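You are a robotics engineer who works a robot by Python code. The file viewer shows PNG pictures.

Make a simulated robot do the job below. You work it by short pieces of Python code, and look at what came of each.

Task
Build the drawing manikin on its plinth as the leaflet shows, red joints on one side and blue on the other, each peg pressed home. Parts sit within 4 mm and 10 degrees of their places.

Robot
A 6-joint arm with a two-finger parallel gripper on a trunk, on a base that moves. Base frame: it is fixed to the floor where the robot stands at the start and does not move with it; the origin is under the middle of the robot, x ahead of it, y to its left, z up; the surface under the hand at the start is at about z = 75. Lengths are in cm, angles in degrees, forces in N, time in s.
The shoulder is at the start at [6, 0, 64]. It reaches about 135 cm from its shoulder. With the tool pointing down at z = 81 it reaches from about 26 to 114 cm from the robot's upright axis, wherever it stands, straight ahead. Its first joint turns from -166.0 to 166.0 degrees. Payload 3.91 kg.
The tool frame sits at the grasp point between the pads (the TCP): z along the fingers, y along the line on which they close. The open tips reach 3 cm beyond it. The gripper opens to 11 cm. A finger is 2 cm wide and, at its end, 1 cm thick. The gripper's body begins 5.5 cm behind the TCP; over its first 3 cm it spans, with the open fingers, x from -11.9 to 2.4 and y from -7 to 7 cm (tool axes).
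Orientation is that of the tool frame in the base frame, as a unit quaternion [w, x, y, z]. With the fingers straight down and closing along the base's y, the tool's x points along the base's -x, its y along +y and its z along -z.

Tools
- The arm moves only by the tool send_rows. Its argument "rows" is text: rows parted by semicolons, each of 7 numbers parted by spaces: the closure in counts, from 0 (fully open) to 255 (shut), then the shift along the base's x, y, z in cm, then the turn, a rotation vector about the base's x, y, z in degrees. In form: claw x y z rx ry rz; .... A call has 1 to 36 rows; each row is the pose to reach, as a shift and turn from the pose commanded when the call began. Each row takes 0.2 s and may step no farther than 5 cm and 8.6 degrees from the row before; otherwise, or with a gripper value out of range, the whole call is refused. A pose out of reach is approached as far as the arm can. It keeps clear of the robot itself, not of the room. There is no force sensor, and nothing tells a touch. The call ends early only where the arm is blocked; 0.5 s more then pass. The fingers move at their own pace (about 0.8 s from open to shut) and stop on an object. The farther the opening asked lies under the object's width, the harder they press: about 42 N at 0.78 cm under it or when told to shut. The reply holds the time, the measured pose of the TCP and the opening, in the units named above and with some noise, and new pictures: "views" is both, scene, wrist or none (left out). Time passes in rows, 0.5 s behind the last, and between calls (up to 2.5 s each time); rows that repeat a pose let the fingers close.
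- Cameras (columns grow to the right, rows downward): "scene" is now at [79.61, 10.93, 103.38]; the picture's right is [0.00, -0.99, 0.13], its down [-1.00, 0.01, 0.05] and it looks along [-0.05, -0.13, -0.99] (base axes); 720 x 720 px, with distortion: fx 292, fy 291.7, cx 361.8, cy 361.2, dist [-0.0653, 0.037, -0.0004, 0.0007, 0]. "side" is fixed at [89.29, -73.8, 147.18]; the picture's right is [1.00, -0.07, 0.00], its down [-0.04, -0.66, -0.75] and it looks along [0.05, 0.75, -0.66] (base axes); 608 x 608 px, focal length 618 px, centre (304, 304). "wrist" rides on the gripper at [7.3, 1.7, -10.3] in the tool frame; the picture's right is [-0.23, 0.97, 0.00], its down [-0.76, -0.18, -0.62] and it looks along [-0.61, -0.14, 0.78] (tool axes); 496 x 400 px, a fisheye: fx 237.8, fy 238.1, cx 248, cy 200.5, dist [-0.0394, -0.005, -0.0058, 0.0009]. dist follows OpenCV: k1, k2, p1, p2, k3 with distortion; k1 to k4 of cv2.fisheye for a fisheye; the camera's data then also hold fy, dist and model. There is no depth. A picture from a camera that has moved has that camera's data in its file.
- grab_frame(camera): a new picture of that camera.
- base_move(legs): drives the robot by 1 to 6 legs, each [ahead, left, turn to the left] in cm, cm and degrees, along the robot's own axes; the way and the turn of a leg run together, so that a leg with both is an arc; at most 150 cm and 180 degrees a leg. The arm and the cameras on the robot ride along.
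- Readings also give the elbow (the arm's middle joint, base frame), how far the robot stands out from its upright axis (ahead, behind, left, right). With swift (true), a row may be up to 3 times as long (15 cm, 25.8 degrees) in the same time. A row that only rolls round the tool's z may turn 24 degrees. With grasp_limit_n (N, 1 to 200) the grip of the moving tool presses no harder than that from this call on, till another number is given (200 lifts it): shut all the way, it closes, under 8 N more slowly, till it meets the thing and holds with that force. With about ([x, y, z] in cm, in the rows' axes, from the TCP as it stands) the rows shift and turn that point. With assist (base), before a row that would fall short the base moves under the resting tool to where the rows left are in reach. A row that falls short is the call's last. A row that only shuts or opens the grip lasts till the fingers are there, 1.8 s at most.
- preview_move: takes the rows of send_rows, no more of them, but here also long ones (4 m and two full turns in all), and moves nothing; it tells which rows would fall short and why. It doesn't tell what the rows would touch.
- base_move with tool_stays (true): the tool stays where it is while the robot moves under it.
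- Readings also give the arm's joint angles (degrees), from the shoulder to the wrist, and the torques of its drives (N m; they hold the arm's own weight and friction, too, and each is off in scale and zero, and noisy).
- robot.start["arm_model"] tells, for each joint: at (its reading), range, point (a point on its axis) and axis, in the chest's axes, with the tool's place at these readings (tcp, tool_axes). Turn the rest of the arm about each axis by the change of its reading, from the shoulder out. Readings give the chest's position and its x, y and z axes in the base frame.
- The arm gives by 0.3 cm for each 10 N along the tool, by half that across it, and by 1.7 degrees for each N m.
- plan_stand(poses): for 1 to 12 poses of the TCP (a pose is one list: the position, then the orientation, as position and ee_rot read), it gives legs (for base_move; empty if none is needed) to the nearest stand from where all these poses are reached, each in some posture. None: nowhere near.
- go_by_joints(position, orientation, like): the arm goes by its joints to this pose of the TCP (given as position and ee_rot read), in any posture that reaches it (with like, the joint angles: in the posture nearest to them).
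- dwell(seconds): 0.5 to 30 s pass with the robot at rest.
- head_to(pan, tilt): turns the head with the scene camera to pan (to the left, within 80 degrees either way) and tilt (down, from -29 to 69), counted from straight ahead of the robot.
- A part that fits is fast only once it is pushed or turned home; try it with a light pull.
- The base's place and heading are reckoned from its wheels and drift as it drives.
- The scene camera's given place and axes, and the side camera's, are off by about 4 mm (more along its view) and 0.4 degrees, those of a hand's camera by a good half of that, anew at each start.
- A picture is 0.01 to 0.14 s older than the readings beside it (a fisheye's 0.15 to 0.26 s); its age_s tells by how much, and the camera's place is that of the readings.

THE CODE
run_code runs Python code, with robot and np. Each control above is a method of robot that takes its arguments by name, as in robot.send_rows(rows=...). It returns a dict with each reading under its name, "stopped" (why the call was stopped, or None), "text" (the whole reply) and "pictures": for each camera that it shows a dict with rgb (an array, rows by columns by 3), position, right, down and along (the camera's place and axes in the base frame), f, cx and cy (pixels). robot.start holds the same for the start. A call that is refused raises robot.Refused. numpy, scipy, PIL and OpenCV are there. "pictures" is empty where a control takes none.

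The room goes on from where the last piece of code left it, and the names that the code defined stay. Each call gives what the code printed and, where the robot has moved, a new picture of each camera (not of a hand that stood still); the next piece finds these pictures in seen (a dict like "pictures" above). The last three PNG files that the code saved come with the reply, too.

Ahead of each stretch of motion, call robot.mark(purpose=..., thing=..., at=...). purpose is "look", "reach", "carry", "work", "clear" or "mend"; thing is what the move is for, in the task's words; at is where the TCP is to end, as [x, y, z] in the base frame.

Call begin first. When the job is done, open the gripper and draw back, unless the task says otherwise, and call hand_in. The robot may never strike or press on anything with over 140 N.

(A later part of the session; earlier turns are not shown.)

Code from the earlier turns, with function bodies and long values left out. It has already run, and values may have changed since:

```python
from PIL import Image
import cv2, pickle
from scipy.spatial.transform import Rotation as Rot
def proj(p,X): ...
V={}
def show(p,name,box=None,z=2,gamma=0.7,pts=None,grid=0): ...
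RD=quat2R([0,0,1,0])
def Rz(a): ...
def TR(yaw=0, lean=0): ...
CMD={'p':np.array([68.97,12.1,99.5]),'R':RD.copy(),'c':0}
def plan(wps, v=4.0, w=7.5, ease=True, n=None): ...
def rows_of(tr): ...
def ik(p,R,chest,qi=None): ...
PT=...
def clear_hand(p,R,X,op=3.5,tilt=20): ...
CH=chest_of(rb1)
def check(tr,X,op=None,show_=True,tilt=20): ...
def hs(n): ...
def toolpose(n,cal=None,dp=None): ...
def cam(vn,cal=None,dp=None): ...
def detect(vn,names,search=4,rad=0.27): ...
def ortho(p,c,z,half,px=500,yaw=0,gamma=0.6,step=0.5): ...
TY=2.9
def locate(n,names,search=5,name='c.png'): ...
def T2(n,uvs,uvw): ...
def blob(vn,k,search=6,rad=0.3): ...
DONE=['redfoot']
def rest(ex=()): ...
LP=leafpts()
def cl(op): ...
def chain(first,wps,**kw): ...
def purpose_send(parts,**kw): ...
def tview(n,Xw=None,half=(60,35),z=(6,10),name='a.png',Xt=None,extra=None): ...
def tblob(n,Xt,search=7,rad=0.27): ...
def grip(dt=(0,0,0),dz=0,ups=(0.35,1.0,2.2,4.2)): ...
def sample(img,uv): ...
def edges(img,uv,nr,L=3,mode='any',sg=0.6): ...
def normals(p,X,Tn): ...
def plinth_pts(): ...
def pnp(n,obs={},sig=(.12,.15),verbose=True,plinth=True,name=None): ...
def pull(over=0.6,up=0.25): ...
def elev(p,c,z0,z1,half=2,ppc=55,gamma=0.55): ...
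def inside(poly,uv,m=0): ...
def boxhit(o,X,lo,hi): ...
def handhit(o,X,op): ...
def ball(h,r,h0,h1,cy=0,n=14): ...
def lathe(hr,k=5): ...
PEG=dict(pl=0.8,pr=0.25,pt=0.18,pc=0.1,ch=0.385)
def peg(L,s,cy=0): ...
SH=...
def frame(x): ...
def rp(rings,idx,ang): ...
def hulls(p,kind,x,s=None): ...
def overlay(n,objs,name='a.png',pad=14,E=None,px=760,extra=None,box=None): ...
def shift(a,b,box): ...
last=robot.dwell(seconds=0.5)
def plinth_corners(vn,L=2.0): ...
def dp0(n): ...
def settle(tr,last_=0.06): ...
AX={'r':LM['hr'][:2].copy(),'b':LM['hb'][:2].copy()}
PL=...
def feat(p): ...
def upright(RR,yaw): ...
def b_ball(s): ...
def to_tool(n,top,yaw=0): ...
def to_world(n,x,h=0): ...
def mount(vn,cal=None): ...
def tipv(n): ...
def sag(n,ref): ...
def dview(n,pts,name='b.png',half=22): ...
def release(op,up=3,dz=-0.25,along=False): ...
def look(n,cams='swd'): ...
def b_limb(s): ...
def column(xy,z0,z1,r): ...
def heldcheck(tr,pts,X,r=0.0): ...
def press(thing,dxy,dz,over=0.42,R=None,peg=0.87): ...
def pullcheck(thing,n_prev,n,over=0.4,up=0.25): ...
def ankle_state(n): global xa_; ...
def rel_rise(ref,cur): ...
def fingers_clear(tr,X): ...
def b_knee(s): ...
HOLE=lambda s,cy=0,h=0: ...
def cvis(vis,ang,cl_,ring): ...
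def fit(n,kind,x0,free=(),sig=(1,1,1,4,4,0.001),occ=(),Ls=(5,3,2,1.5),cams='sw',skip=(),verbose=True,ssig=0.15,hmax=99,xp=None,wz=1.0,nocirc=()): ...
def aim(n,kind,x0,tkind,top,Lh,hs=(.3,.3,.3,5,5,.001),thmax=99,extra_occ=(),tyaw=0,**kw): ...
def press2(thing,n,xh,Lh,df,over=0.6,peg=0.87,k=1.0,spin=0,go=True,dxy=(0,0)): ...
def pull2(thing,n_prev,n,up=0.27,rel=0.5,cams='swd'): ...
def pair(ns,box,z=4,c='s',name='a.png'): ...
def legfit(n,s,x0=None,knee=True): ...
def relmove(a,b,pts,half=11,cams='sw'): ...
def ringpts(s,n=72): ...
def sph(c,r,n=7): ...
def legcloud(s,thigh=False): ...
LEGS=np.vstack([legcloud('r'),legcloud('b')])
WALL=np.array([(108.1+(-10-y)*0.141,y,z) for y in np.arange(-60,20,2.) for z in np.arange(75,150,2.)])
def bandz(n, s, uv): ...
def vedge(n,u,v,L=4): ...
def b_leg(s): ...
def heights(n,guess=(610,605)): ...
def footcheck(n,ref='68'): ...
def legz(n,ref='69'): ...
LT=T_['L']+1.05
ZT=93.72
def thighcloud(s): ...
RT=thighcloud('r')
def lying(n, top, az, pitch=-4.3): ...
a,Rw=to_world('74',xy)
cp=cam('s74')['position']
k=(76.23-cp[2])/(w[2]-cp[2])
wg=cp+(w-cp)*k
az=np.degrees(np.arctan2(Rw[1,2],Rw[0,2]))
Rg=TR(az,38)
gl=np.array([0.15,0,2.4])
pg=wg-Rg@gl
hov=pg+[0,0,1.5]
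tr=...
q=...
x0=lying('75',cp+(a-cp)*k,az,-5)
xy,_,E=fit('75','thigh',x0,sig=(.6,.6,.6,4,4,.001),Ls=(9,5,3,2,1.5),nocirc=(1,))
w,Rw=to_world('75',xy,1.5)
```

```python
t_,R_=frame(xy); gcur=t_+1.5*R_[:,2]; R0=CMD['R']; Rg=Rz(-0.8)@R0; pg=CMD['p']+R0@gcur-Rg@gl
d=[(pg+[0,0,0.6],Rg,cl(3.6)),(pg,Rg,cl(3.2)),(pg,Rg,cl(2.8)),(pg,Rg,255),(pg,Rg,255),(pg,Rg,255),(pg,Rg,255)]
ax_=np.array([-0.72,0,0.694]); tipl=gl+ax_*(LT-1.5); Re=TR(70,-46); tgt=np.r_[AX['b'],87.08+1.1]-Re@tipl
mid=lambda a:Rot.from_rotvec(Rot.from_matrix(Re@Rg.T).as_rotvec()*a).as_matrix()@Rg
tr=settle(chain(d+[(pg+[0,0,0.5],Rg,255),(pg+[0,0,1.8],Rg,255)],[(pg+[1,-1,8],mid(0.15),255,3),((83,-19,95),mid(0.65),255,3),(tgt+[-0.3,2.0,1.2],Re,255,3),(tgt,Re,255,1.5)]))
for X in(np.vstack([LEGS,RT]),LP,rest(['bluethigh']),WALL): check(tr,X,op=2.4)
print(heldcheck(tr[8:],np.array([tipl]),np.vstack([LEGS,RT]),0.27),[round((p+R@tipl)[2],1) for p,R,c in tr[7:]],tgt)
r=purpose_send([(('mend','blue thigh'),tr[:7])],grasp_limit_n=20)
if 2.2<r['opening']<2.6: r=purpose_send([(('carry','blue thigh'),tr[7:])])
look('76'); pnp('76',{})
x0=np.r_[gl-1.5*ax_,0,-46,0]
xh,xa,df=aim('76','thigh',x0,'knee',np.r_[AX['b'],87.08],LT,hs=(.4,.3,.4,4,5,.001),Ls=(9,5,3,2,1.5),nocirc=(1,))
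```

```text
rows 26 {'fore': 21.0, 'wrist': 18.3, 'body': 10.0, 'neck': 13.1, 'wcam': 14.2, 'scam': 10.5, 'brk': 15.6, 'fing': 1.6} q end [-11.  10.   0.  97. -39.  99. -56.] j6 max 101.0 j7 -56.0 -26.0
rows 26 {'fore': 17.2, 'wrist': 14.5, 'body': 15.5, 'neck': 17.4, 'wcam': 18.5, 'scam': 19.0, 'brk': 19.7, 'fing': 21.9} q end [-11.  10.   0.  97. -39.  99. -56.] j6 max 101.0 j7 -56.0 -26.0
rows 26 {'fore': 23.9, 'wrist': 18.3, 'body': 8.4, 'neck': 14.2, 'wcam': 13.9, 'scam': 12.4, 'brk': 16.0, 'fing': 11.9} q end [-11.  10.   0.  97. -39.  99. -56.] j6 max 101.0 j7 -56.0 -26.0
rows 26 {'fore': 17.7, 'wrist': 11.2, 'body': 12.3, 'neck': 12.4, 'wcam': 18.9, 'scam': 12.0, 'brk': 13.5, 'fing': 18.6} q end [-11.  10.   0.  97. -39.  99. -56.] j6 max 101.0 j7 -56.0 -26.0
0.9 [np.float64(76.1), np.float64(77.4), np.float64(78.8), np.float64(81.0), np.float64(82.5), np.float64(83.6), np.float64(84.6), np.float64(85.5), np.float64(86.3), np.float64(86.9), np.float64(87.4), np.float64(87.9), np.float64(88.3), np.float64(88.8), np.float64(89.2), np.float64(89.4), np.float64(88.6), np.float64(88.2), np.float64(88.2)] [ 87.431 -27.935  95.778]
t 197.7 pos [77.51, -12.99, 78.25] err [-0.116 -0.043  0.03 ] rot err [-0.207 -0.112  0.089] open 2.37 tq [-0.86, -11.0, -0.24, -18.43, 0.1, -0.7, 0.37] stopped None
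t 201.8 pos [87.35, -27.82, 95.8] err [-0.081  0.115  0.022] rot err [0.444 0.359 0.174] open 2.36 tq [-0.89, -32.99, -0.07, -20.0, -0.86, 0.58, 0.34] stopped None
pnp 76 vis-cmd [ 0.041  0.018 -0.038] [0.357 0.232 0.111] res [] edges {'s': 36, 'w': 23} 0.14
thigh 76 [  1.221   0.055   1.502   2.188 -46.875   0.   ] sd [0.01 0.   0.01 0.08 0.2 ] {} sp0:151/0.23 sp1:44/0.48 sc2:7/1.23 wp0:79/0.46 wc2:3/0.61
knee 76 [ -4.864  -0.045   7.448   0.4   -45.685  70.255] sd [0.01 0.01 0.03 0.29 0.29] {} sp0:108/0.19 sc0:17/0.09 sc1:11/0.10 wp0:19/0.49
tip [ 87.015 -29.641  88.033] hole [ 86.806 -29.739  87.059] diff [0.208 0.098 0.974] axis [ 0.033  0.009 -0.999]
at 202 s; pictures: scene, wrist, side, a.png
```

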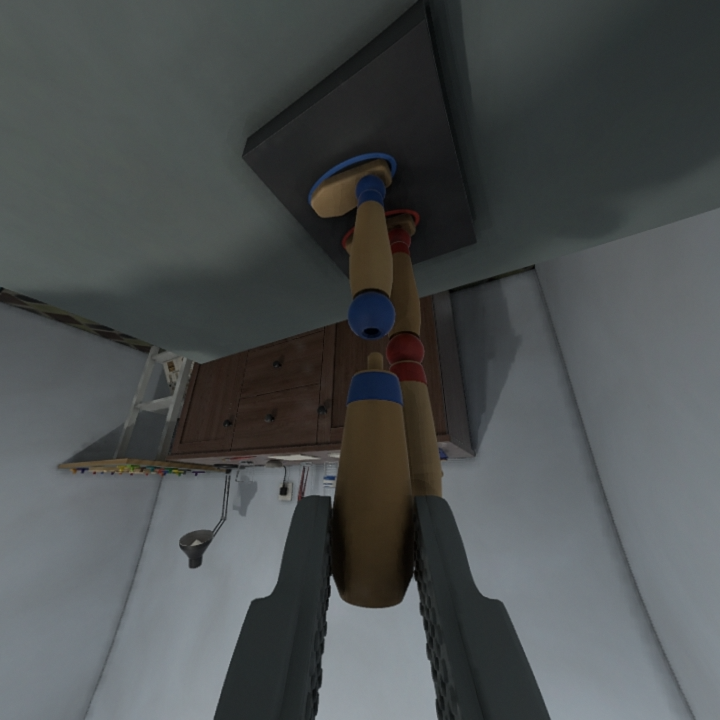

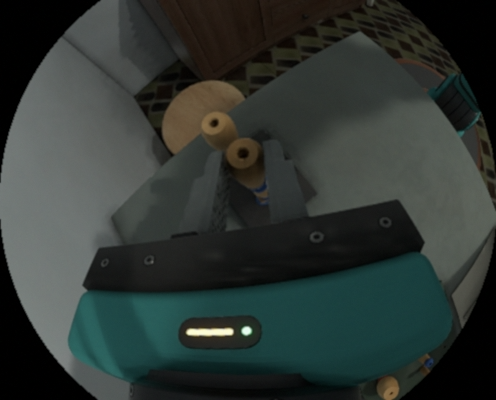

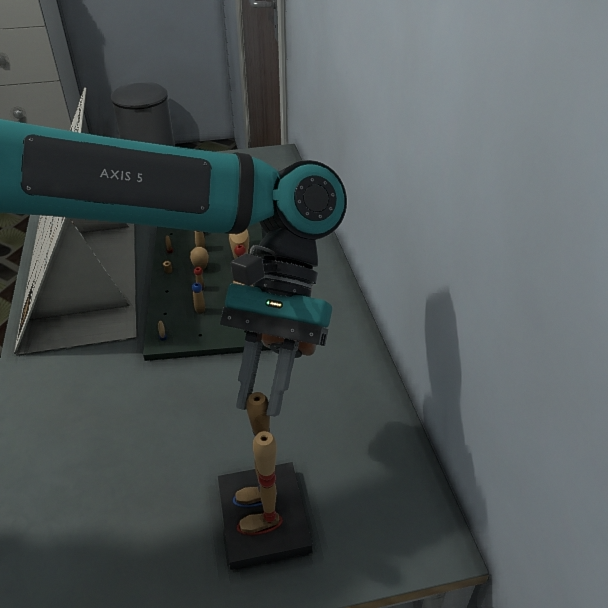

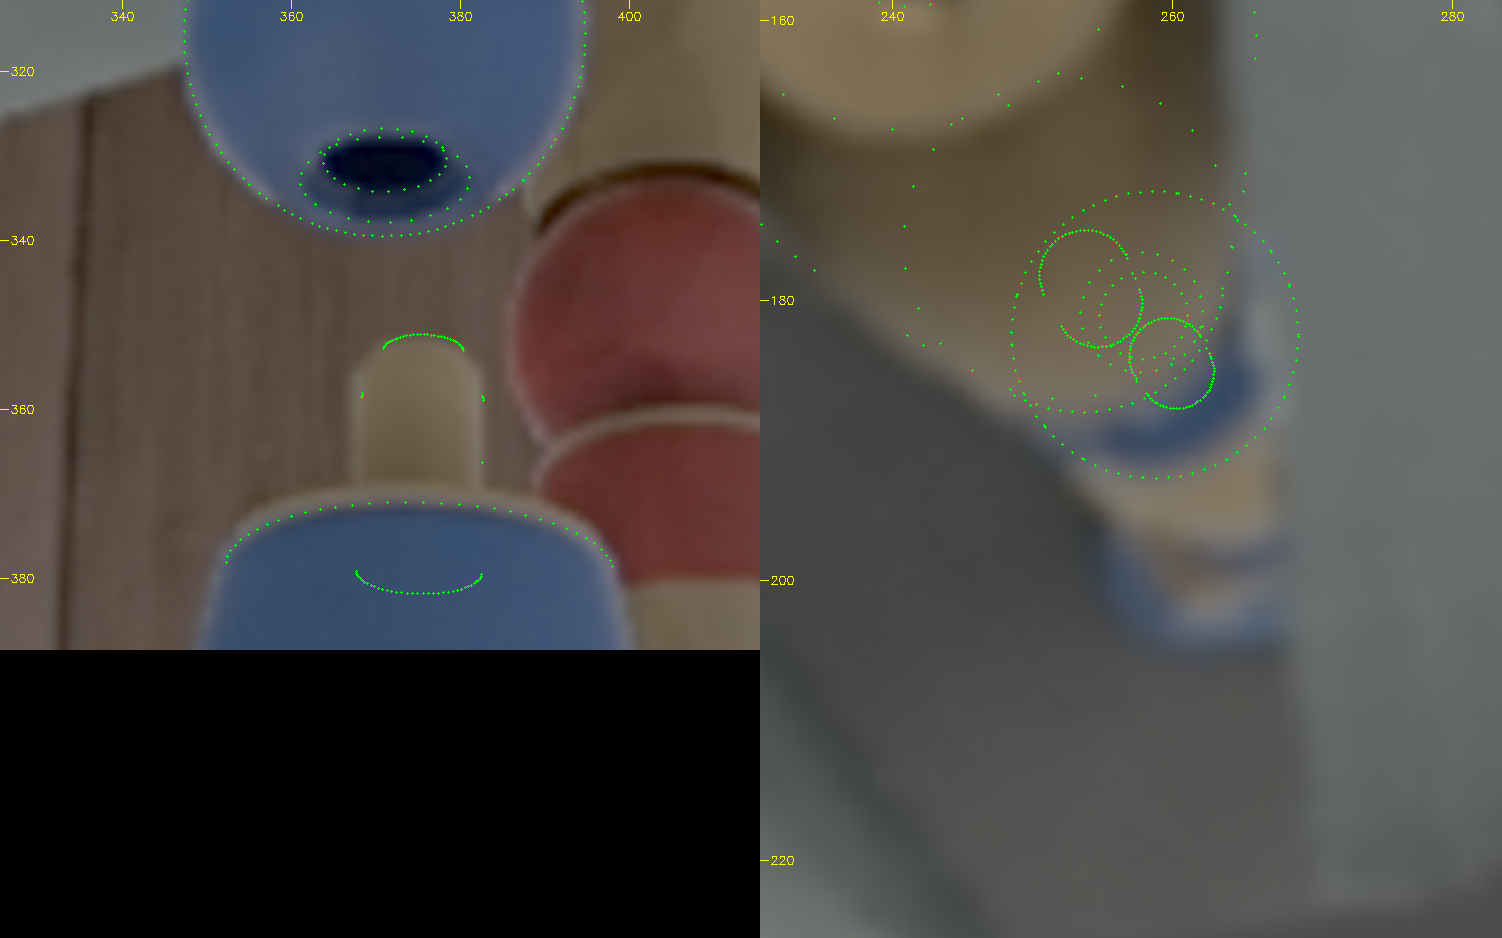

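```python
xr,_,E=fit('76','thigh',to_tool('76',np.r_[AX['r']+[-0.05,0.02],ZT]),sig=(.4,.4,.4,1,1,.001),occ=[('thigh',xh),('leg',to_tool('76',np.r_[AX['b'],87.08]))],skip=(1,),Ls=(5,3,2,1.5)); print('red thigh',to_world('76',xr)[0],to_world('76',xr,6.6)[0])
x,_,E=fit('76','leg',to_tool('76',np.r_[AX['b'],87.08]),sig=(.4,.4,.4,1,1,.001),occ=[('thigh',xh)],Ls=(5,3,2,1.5),skip=(3,)); print('blue leg',to_world('76',x)[0],to_world('76',x,10.17)[0])
print('held top',to_world('76',xh)[0],'tip',to_world('76',xh,LT)[0])
overlay('76',[('thigh',xh),('thigh',xr),('leg',x)],pad=8)
pd=cam('d76'); show(V['d76'],'b.png',(235,380,295,455),12,0.55,grid=10,pts=proj(pd,np.array([to_world('76',xh)[0],to_world('76',xr)[0]])))
```

```text
thigh 76 [  2.176  -1.776   5.138   0.769 -45.48   70.255] sd [0.01 0.01 0.02 0.18 0.44] {} sp0:61/0.13 sc2:9/0.12 wp0:61/0.23
red thigh [ 87.363 -33.405  93.703] [ 87.391 -33.448  87.103]
leg 76 [ -4.88   -0.042   7.343   0.29  -45.629  70.255] sd [0.01 0.   0.04 0.06 0.2 ] {} sp0:67/0.10 sp1:52/0.15 sp2:49/0.30 sc1:14/0.52 wp0:1/0.54 wp1:4/0.70 wp2:7/0.18
blue leg [ 86.834 -29.657  87.12 ] [ 86.813 -29.671  76.95 ]
held top [ 86.764 -29.711  95.568] tip [ 87.015 -29.641  88.033]
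at 202 s; pictures: a.png, b.png
```

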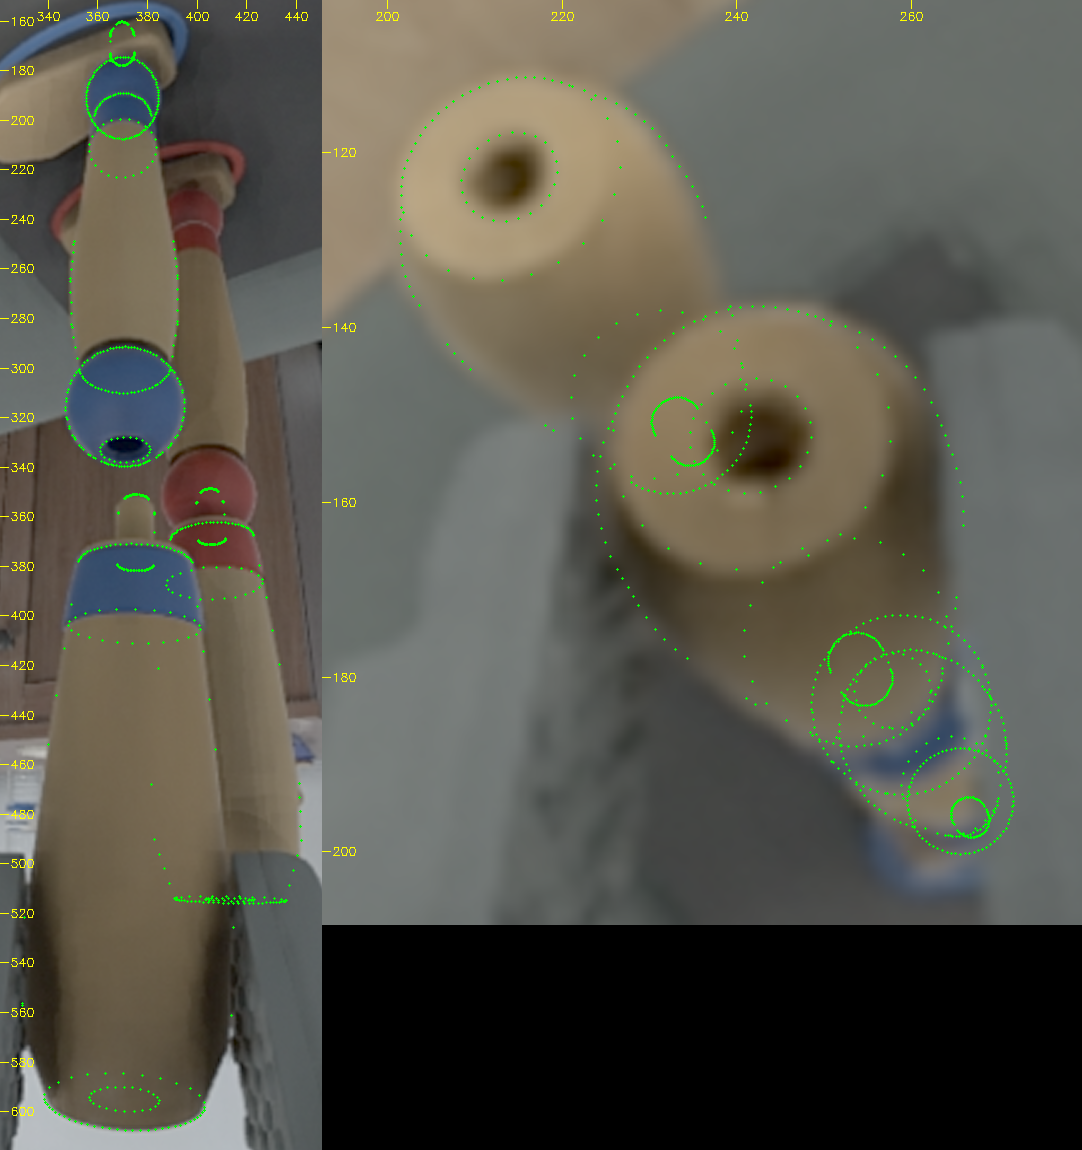

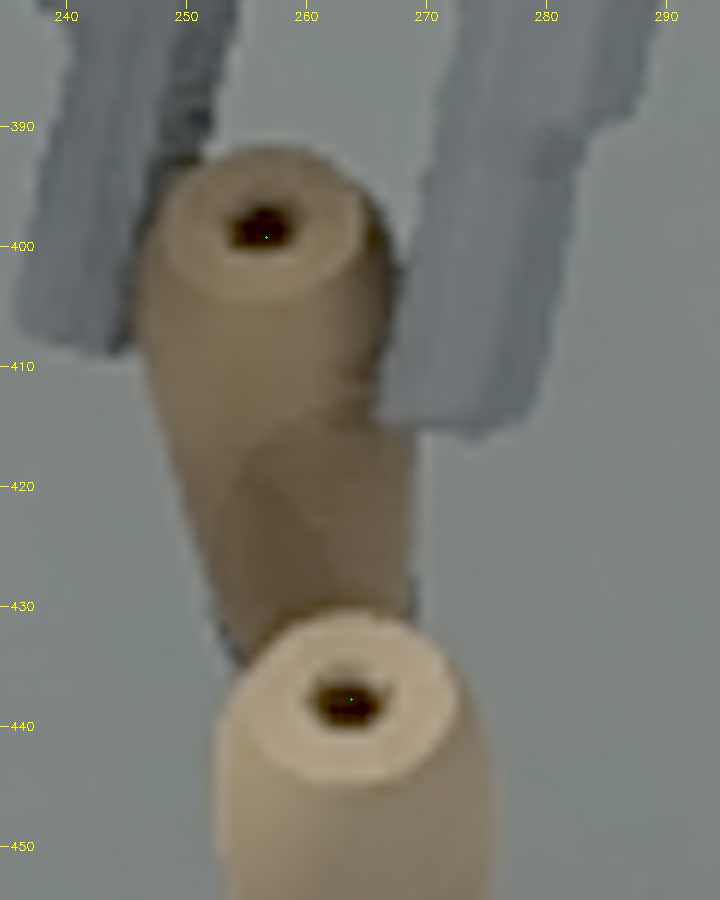

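```python
r=press2('blue thigh','76',xh,LT,np.array([0.18,0.04,0.93]),over=0.58,k=0.85); look('77'); pnp('77',{}); DONE.append('bluethigh')
x77,_,E=fit('77','thigh',xh,sig=(.3,.3,.3,3,3,.001),skip=(1,),nocirc=(1,)); print(to_world('77',x77)[0],to_world('77',x77,6.62)[0]); legz('77','76')
pair(['76','77'],(300,150,440,420),4)
```

```text
t 203.3 pos [87.39, -27.8, 93.81] err [-0.079  0.114  0.419] rot err [-0.458  0.231  0.18 ] open 2.36 tq [-1.53, -25.68, -0.08, -14.32, 0.91, -1.04, 0.32] stopped None
pnp 77 vis-cmd [0.047 0.117 0.339] [-0.371  0.038  0.1  ] res [] edges {'s': 37, 'w': 28} 0.12
thigh 77 [  1.239   0.048   1.51    1.776 -46.63    0.   ] sd [0.01 0.01 0.01 0.1  0.24] {} sp0:153/0.23 sc2:14/1.08 wp0:79/0.59 wc2:2/0.40
[ 86.804 -29.614  93.619] [ 86.81  -29.702  87.   ]
side shifts vs 76 ('btoe', array([0.01, 0.01], dtype=float32)) ('rtoe', array([ 0.02, -0.02], dtype=float32))
at 203 s; pictures: scene, wrist, side, a.png
```

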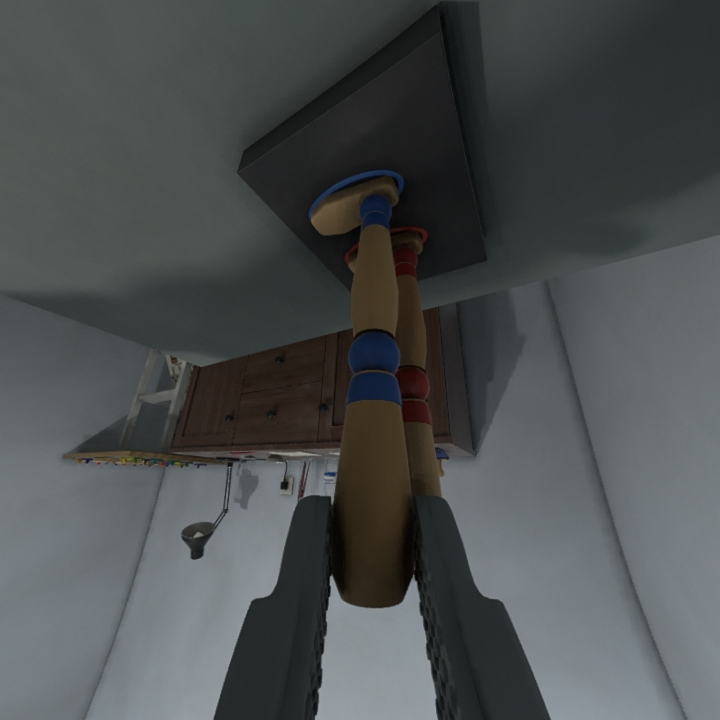

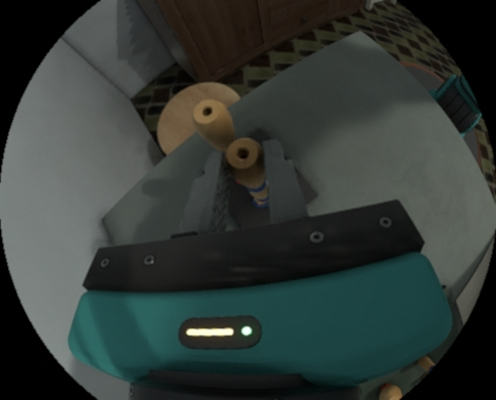

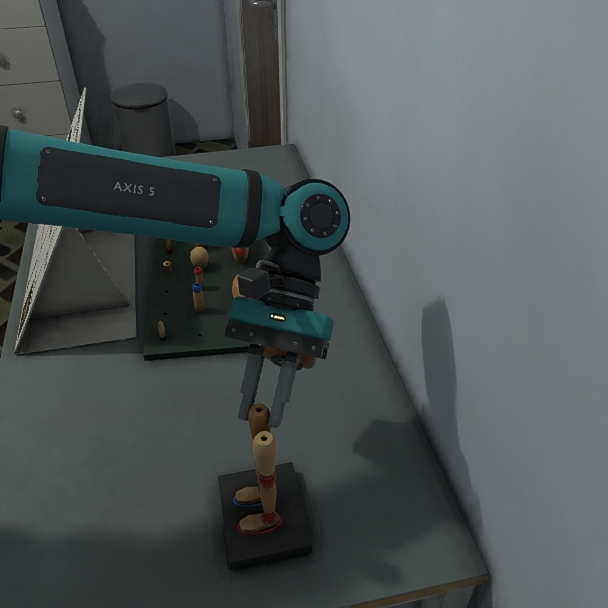

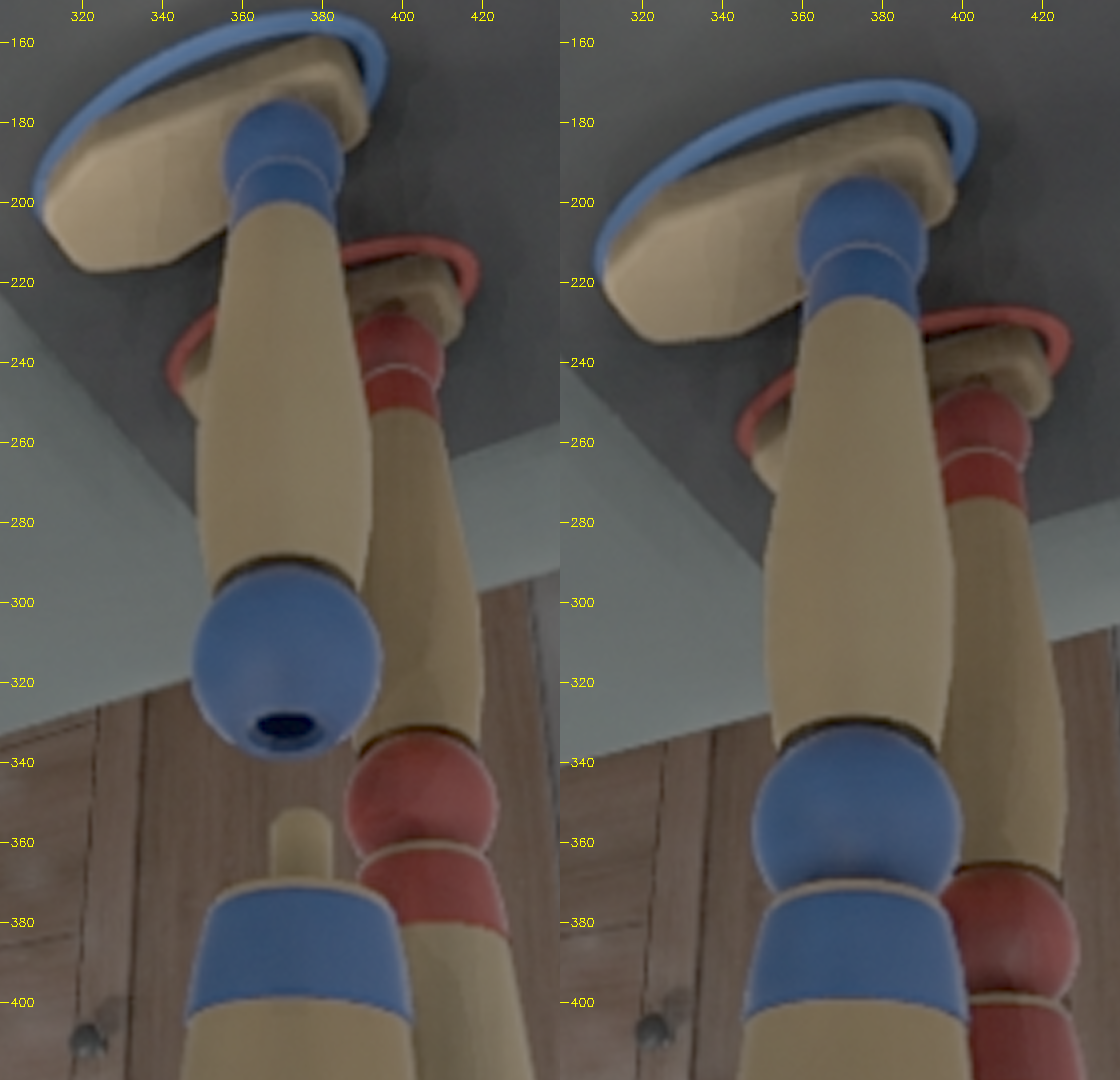

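```python
r=pull2('blue thigh','77','78',up=0.19); print([shift(V['s77'],V['s78'],b)[0] for b in[(305,165,350,240),(355,190,395,230),(345,325,402,365),(345,366,400,405),(395,360,432,400)]]); legz('78','77')
```

```text
t 204.0 pos [87.39, -27.85, 93.82] err [-0.039  0.007 -0.18 ] rot err [0.156 0.166 0.067] open 2.36 tq [-1.25, -36.36, -0.08, -21.73, -1.14, 0.96, 0.31] stopped None
rise by readings 0.01 by cameras 0.1 torque change [  0.3 -10.7   0.   -7.4  -2.    2.   -0. ]
[array([-0.21,  1.31], dtype=float32), array([-0.43,  1.23], dtype=float32), array([-0.66,  0.49], dtype=float32), array([-0.58,  0.28], dtype=float32), array([-0.56,  0.47], dtype=float32)]
side shifts vs 77 ('btoe', array([-0.01, -0.01], dtype=float32)) ('rtoe', array([-0.03,  0.01], dtype=float32))
at 204 s; pictures: scene, wrist, side
```

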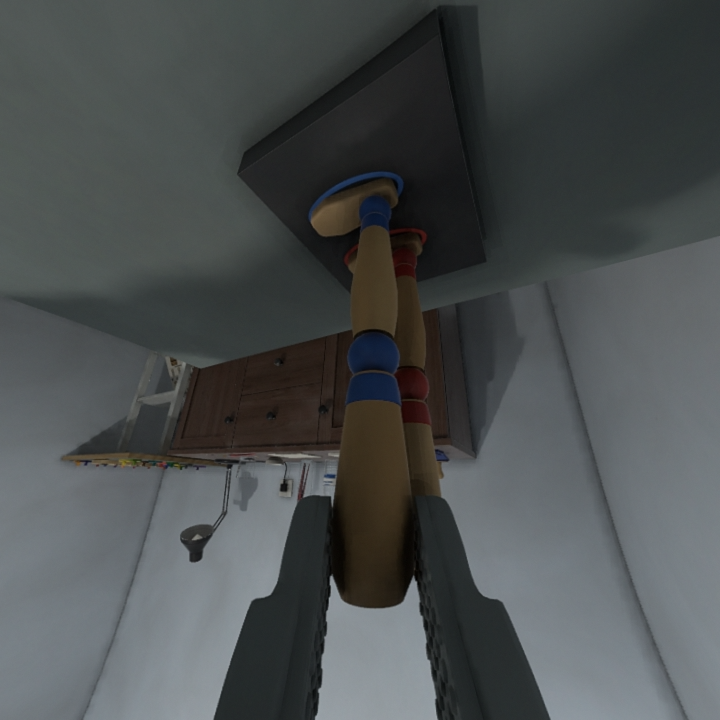

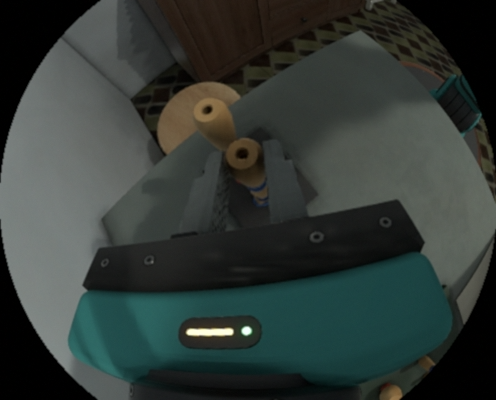

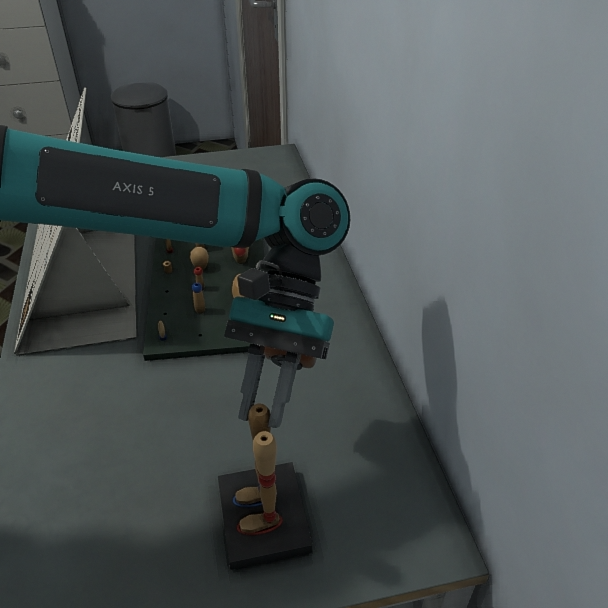

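```python
PP=np.array(PT['pelvis'][:3],float); o=[]
for vn in V:
    if vn[0] in'sw' and vn[1:].isdigit():
        p=cam(vn); d=np.linalg.norm(p['position']-PP); uv=proj(p,PP-[0,0,2])[0]; H,Wd=p['rgb'].shape[:2]
        if d<22 and 30<uv[0]<Wd-30 and 30<uv[1]<H-30 and (PP-p['position'])@p['along']>3: o.append((vn,round(d,1),uv.round(0)))
print(o)
def around(vn,X,half,px=480):
    p=cam(vn); uv=proj(p,X)[0]; s=max(np.abs(proj(p,X+half*np.vstack([np.eye(3),-np.eye(3)]))-uv).max(),10); im=show(p,None,(uv[0]-s,uv[1]-s,uv[0]+s,uv[1]+s),px/(2*s),0.55,grid=20); im=cv2.resize(im,(px,px)); cv2.putText(im,vn,(px-60,px-10),0,0.6,(255,255,0),1); return im
Image.fromarray(np.hstack([around(v,PP-[0,0,2],4) for v in('s69','w69','d73')])).save('a.png')
```

```text
[('s3', np.float64(11.2), array([474.,  57.])), ('s16', np.float64(14.8), array([ 63., 496.])), ('w16', np.float64(17.1), array([392., 124.])), ('s17', np.float64(14.7), array([ 62., 497.])), ('w17', np.float64(17.1), array([392., 124.])), ('s19', np.float64(19.9), array([502., 104.])), ('s20', np.float64(20.1), array([514.,  45.])), ('s21', np.float64(21.0), array([486., 120.])), ('w57', np.float64(19.2), array([397., 244.])), ('s69', np.float64(14.1), array([177., 509.])), ('w69', np.float64(15.5), array([349., 106.]))]
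at 204 s; pictures: a.png
```

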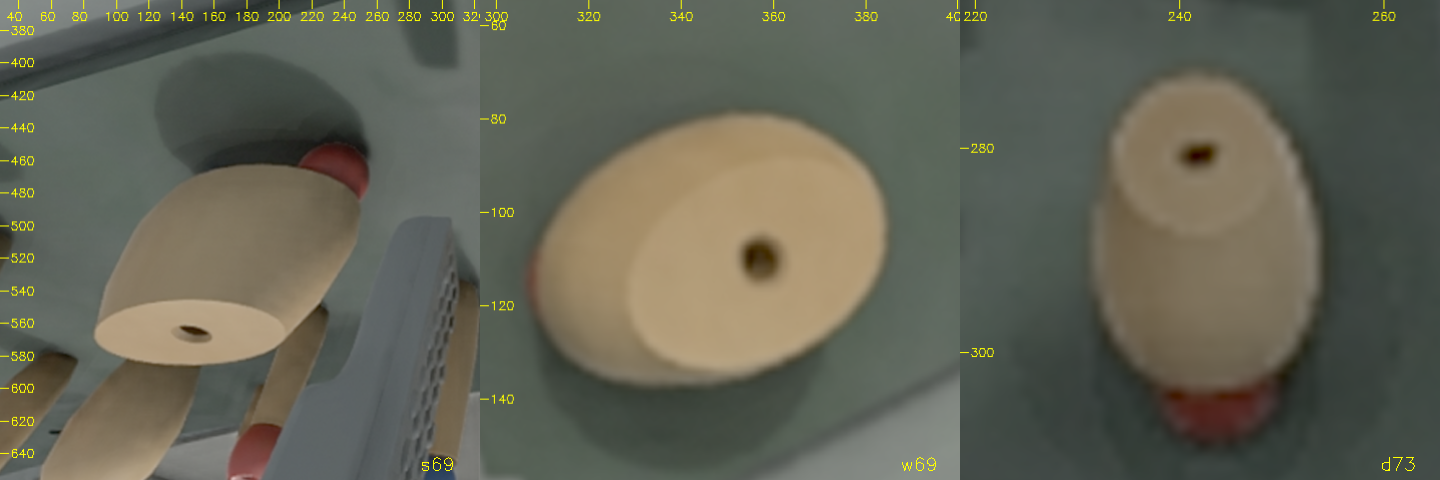

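```python
def oval(rows,k=4):
    o=[]
    for a,b in zip(rows[:-1],rows[1:]): o+=[(0,0,*(np.array(a)+(np.array(b)-np.array(a))*u)) for u in np.arange(k)/k]
    return o+[(0,0,*rows[-1])]
def b_pelvis(s):
    e=s['e']; body=oval([(0,s['b0']*e,s['b0']),(s['h1'],s['b1']*e,s['b1']),(s['h2'],s['b2']*e,s['b2']),(s['h3'],s['b3']*e,s['b3'])])
    return [body]+[ball(s['hc'],s['rb'],s['hc']-0.3,s['L'],cy=y*1.895) for y in(-1,1)]+[peg(s['L'],s,cy=y*1.895) for y in(-1,1)],[((0,0,0,s['ch'],s['ch']),'all','s'),((0,0,0,s['b0']*e,s['b0']),'near','s')]
SH['pelvis']=(b_pelvis,dict(e=0.66,b0=1.95,h1=1.2,b1=2.6,h2=2.3,b2=2.8,h3=3.2,b3=2.5,hc=3.35,rb=0.95,L=4.15,pl=0.87))
FP=('e','b0','h1','b1','h2','b2','h3','b3','hc','rb')
for it in range(2):
    for n in('16','69'):
        xp,P_,E=fit(n,'pelvis',to_tool(n,PP,TY),free=FP,sig=(.3,.3,.2,.3,.3,2),skip=(3,4),Ls=(8,5,3,2,1.5) if it==0 else (3,2,1.5),ssig=0.25); SH['pelvis'][1].update(P_); w,Rw=to_world(n,xp); print(w,np.degrees(np.arctan2(-Rw[0,1],Rw[1,1])))
        overlay(n,[('pelvis',xp)],name='a.png' if n=='16' else 'b.png')
```

```text
pelvis 16 [  0.266  11.018   2.08    0.202  -0.577 -44.273] sd [0.01 0.01 0.01 0.27 0.29] {'e': 0.647, 'b0': 2.102, 'h1': 0.793, 'b1': 2.614, 'h2': 1.979, 'b2': 2.964, 'h3': 2.769, 'b3': 2.8, 'hc': 3.355, 'rb': 0.961} sp0:57/0.10 sp1:18/0.09 sc1:9/0.27 wp0:70/0.10 wp1:20/0.32 wp2:17/0.48
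[83.84   9.308 80.676] 2.432502036976345
pelvis 69 [  2.116   7.628   2.831   0.049 -12.069 -18.331] sd [0.01 0.01 0.   0.11 0.11] {'e': 0.641, 'b0': 2.084, 'h1': 0.778, 'b1': 2.583, 'h2': 1.982, 'b2': 2.949, 'h3': 2.765, 'b3': 2.798, 'hc': 3.35, 'rb': 0.925} sp0:108/0.08 sp1:42/0.11 sc0:36/0.13 sc1:14/0.08 wp0:81/0.16
[83.862  9.261 80.655] 3.4989159181160785
pelvis 16 [  0.267  11.016   2.078   0.203  -0.519 -44.32 ] sd [0.01 0.01 0.01 0.26 0.29] {'e': 0.645, 'b0': 2.104, 'h1': 0.799, 'b1': 2.617, 'h2': 1.962, 'b2': 2.96, 'h3': 2.764, 'b3': 2.808, 'hc': 3.356, 'rb': 0.958} sp0:58/0.08 sp1:18/0.10 sc1:9/0.20 wp0:69/0.08 wp1:20/0.34 wp2:17/0.52
[83.838  9.306 80.678] 2.4804629536328697
pelvis 69 [  2.116   7.628   2.831   0.049 -12.068 -18.329] sd [0.01 0.01 0.   0.11 0.11] {'e': 0.641, 'b0': 2.084, 'h1': 0.778, 'b1': 2.583, 'h2': 1.981, 'b2': 2.948, 'h3': 2.765, 'b3': 2.798, 'hc': 3.35, 'rb': 0.925} sp0:108/0.08 sp1:42/0.11 sc0:36/0.13 sc1:14/0.09 wp0:81/0.16
[83.862  9.262 80.655] 3.4976273987123037
at 204 s; pictures: a.png, b.png
```

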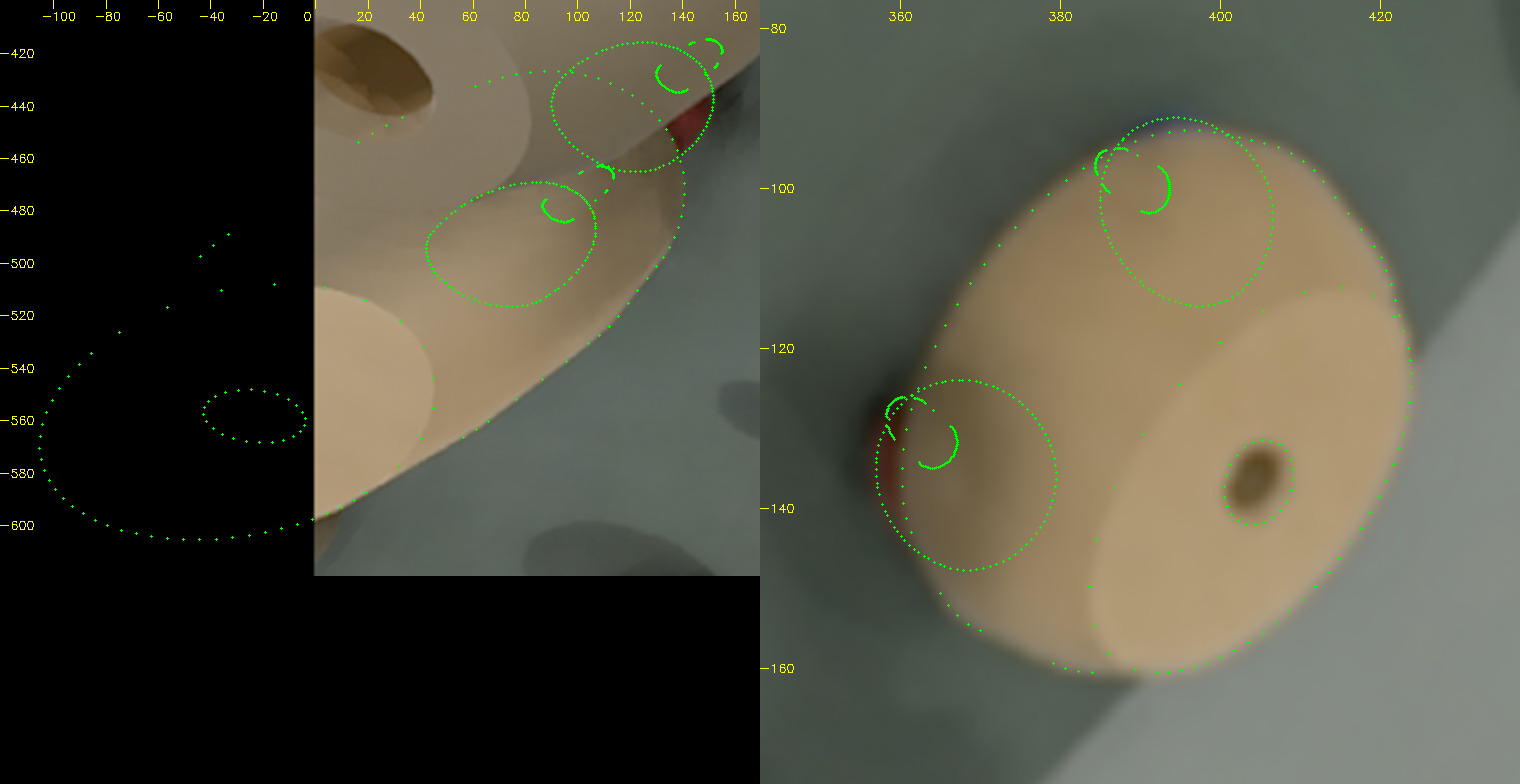

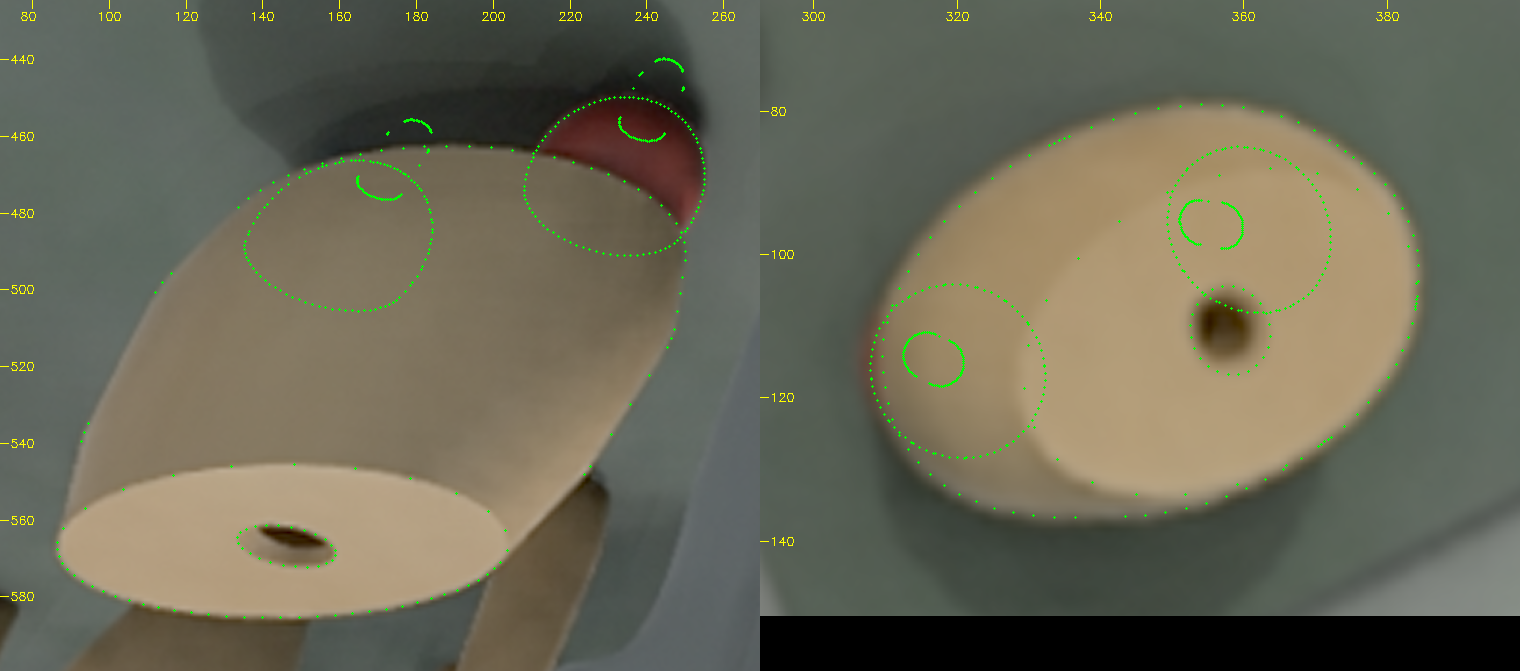

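```python
SH['pelvis'][1].update(rb=0.95,L=4.17); PP=np.array([83.85,9.3,80.66]); BT=thighcloud('b'); BODY=np.vstack([LEGS,RT,BT])
Rp=TR(TY,-15); pg=PP-[0,0,1.98]-Rp@np.array([0,0,2.0])
rel=release(3.3,up=3.0,dz=-0.19,along=True)
tr=settle(chain(rel,[(rel[-1][0]+[0,3.5,0.5],TR(62,-42),cl(4),3.5),((85.5,-5,92.5),TR(25,-25),cl(6.5)),(pg+[0.2,-1,5.5],Rp,cl(7.2),3.5),(pg+[0,0,2.8],Rp,cl(7.2),2.5),(pg,Rp,cl(7.2),1.6)]))
def cloud(kind,top,yaw=0,s={}):
    pcs,_=SH[kind][0]({**PEG,**SH[kind][1],**s}); X=np.vstack([rp(r_,*[a.ravel() for a in np.meshgrid(np.arange(len(r_)),np.arange(20)*np.pi/10)]) for r_ in pcs]); return X@(Rz(yaw)@RD).T+top
CHEST=np.vstack([sph(np.array([83.44,17.45,81.3]),0.9),sph(np.array([83.0,26.05,81.3]),0.9)])
for X in(BODY,WALL,LP,np.vstack([rest(['pelvis']),CHEST])): check(tr,X)
print(fingers_clear(tr,BODY)[:7]); print(fingers_clear(tr,cloud('pelvis',PP,TY))[-8:])
r=purpose_send([(('clear','blue thigh'),tr[:4]),(('reach','pelvis'),tr[4:])]); look('79'); legz('79','73')
print('thigh tops',shift(V['d78'],V['d79'],(253,430,275,445)),shift(V['d78'],V['d79'],(252,404,267,416)))
xp,_,E=fit('79','pelvis',to_tool('79',PP,TY),sig=(.4,.4,.3,.5,.5,2),skip=(3,4),Ls=(7,4,2,1.5)); overlay('79',[('pelvis',xp)]); print(to_world('79',xp)[0],frame(xp)[0]+1.98*frame(xp)[1][:,2])
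```

```text
rows 20 {'fore': 17.1, 'wrist': 17.0, 'body': 6.3, 'neck': 9.2, 'wcam': 10.5, 'scam': 7.8, 'brk': 11.8, 'fing': 0.3} q end [-30.  18.   0.  97.   7.  79.  25.] j6 max 106.0 j7 -56.0 25.0
rows 20 {'fore': 14.1, 'wrist': 7.5, 'body': 10.2, 'neck': 8.8, 'wcam': 16.4, 'scam': 5.3, 'brk': 6.8, 'fing': 15.8} q end [-30.  18.   0.  97.   7.  79.  25.] j6 max 106.0 j7 -56.0 25.0
rows 20 {'fore': 8.7, 'wrist': 23.2, 'body': 20.6, 'neck': 22.9, 'wcam': 16.5, 'scam': 28.0, 'brk': 26.2, 'fing': 18.7} q end [-30.  18.   0.  97.   7.  79.  25.] j6 max 106.0 j7 -56.0 25.0
rows 20 {'fore': 17.8, 'wrist': 15.1, 'body': 3.7, 'neck': 9.1, 'wcam': 8.9, 'scam': 7.7, 'brk': 11.0, 'fing': 2.2} q end [-30.  18.   0.  97.   7.  79.  25.] j6 max 106.0 j7 -56.0 25.0
[0.34 0.34 0.4  1.39 2.15 4.2  6.32]
[6.68 5.   3.22 1.72 0.96 0.65 0.65 0.65]
t 205.3 pos [88.12, -25.68, 96.02] err [-0.106  0.133  0.164] rot err [0.315 0.019 0.203] open 3.27 tq [-1.16, -34.22, -0.29, -20.14, -0.72, 0.64, 0.39] stopped None
t 208.8 pos [84.38, 9.37, 80.59] err [ 0.013  0.044 -0.022] rot err [0.061 0.062 0.213] open 7.16 tq [-0.51, -40.06, 0.13, -19.37, 0.08, 0.17, 0.32] stopped None
side shifts vs 73 ('btoe', array([0.01, 0.02], dtype=float32)) ('rtoe', array([ 0.01, -0.01], dtype=float32))
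thigh tops (array([ 0.01, -0.02], dtype=float32), 0.974) (array([-1.48,  0.96], dtype=float32), 0.783)
pelvis 79 [  0.425   0.083   0.232  -0.064 -14.982   0.313] sd [0.   0.   0.   0.05 0.06] {} sp0:145/0.17 sp1:23/0.70 sp2:29/0.66 sc0:36/0.14 sc1:14/0.12 wp0:90/0.15
[83.893  9.424 80.554] [-0.087  0.086  2.145]
at 209 s; pictures: scene, wrist, side, a.png
```

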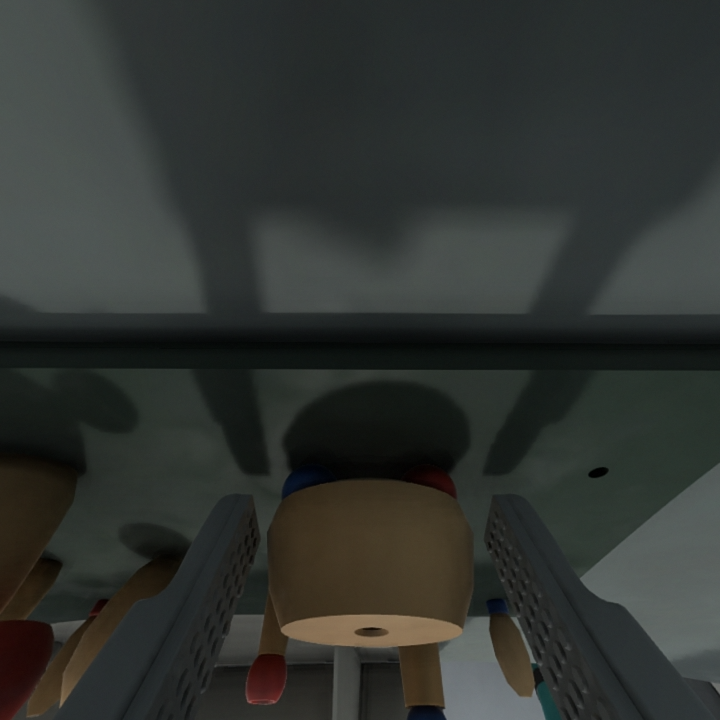

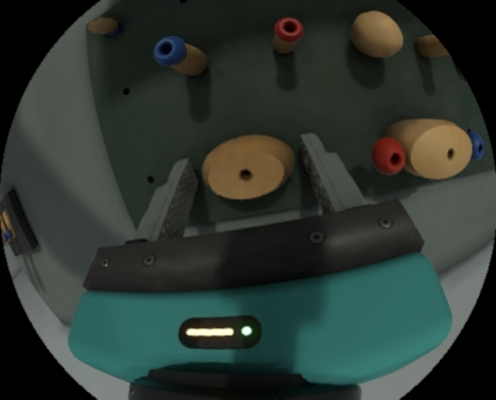

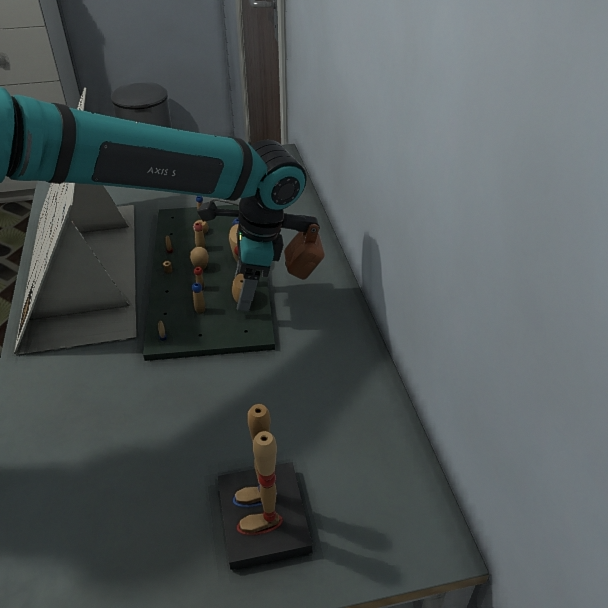

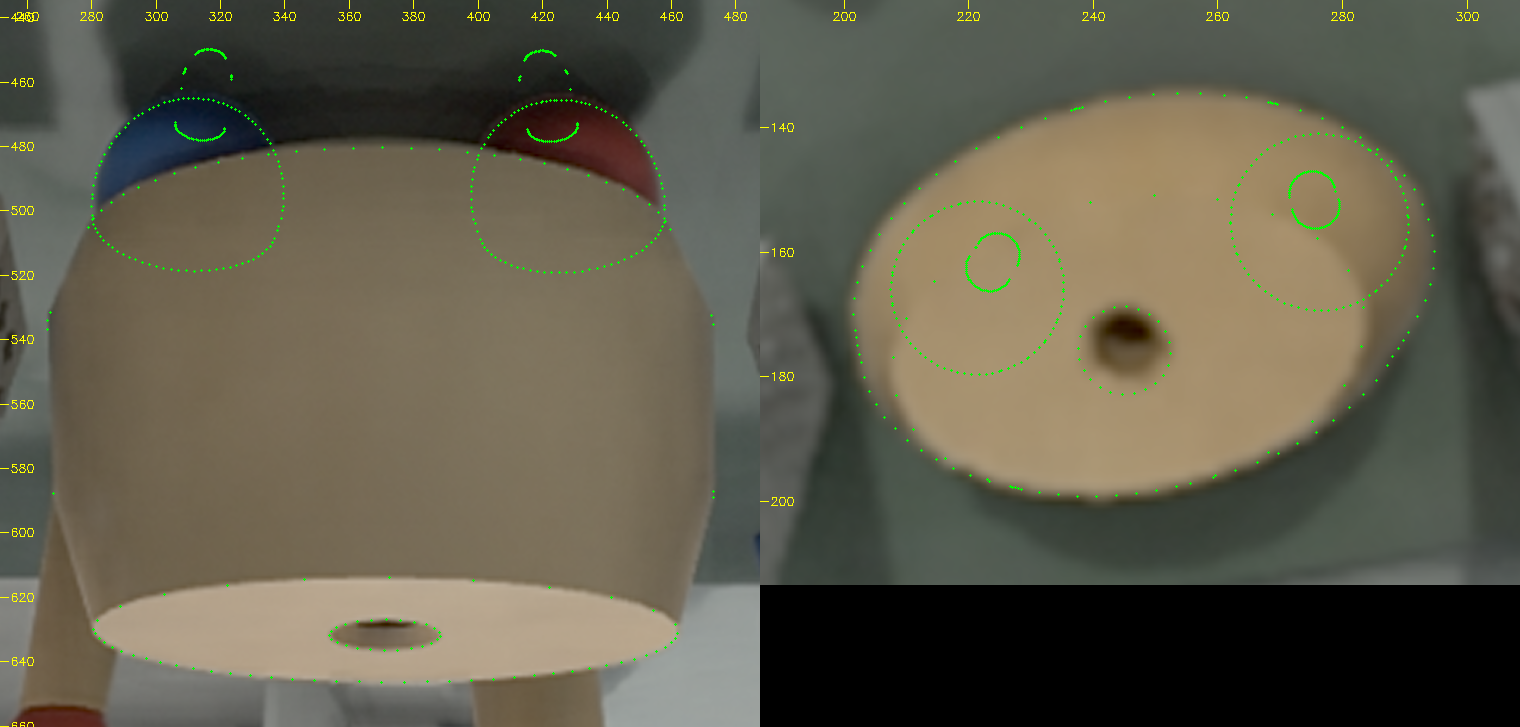

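```python
def darkc(vn,uv,h=4):
    im=V[vn]['rgb'].astype(float).mean(2); u0,v0=int(round(uv[0])),int(round(uv[1])); A=im[v0-h:v0+h+1,u0-h:u0+h+1]; w=np.clip((A.min()+A.max())/2-A,0,None); g=np.arange(-h,h+1)
    return np.array([u0+(w.sum(0)*g).sum()/w.sum(),v0+(w.sum(1)*g).sum()/w.sum()])
pd=cam('d79')
for s in 'rb':
    e=proj(pd,np.r_[AX[s],ZT-0.1])[0]; print(s,e,[(n,(darkc('d'+n,e)-e).round(2)) for n in('73','76','77','78','79') if s=='r' or int(n)>76])
print(proj(pd,np.r_[AX['b'],ZT+0.1])[0]-proj(pd,np.r_[AX['b'],ZT])[0])
pair(['77','78','79'],(238,395,288,455),10,c='d')
```

```text
r [263.985 438.239] [('73', array([-0.46,  0.01])), ('76', array([-0.49,  0.05])), ('77', array([-0.5 ,  0.04])), ('78', array([-0.5 ,  0.03])), ('79', array([-0.46,  0.01]))]
b [258.072 410.469] [('77', array([ 0.37, -1.  ])), ('78', array([ 0.92, -0.91])), ('79', array([-0.5 , -0.12]))]
[-0.047 -0.586]
at 209 s; pictures: a.png
```

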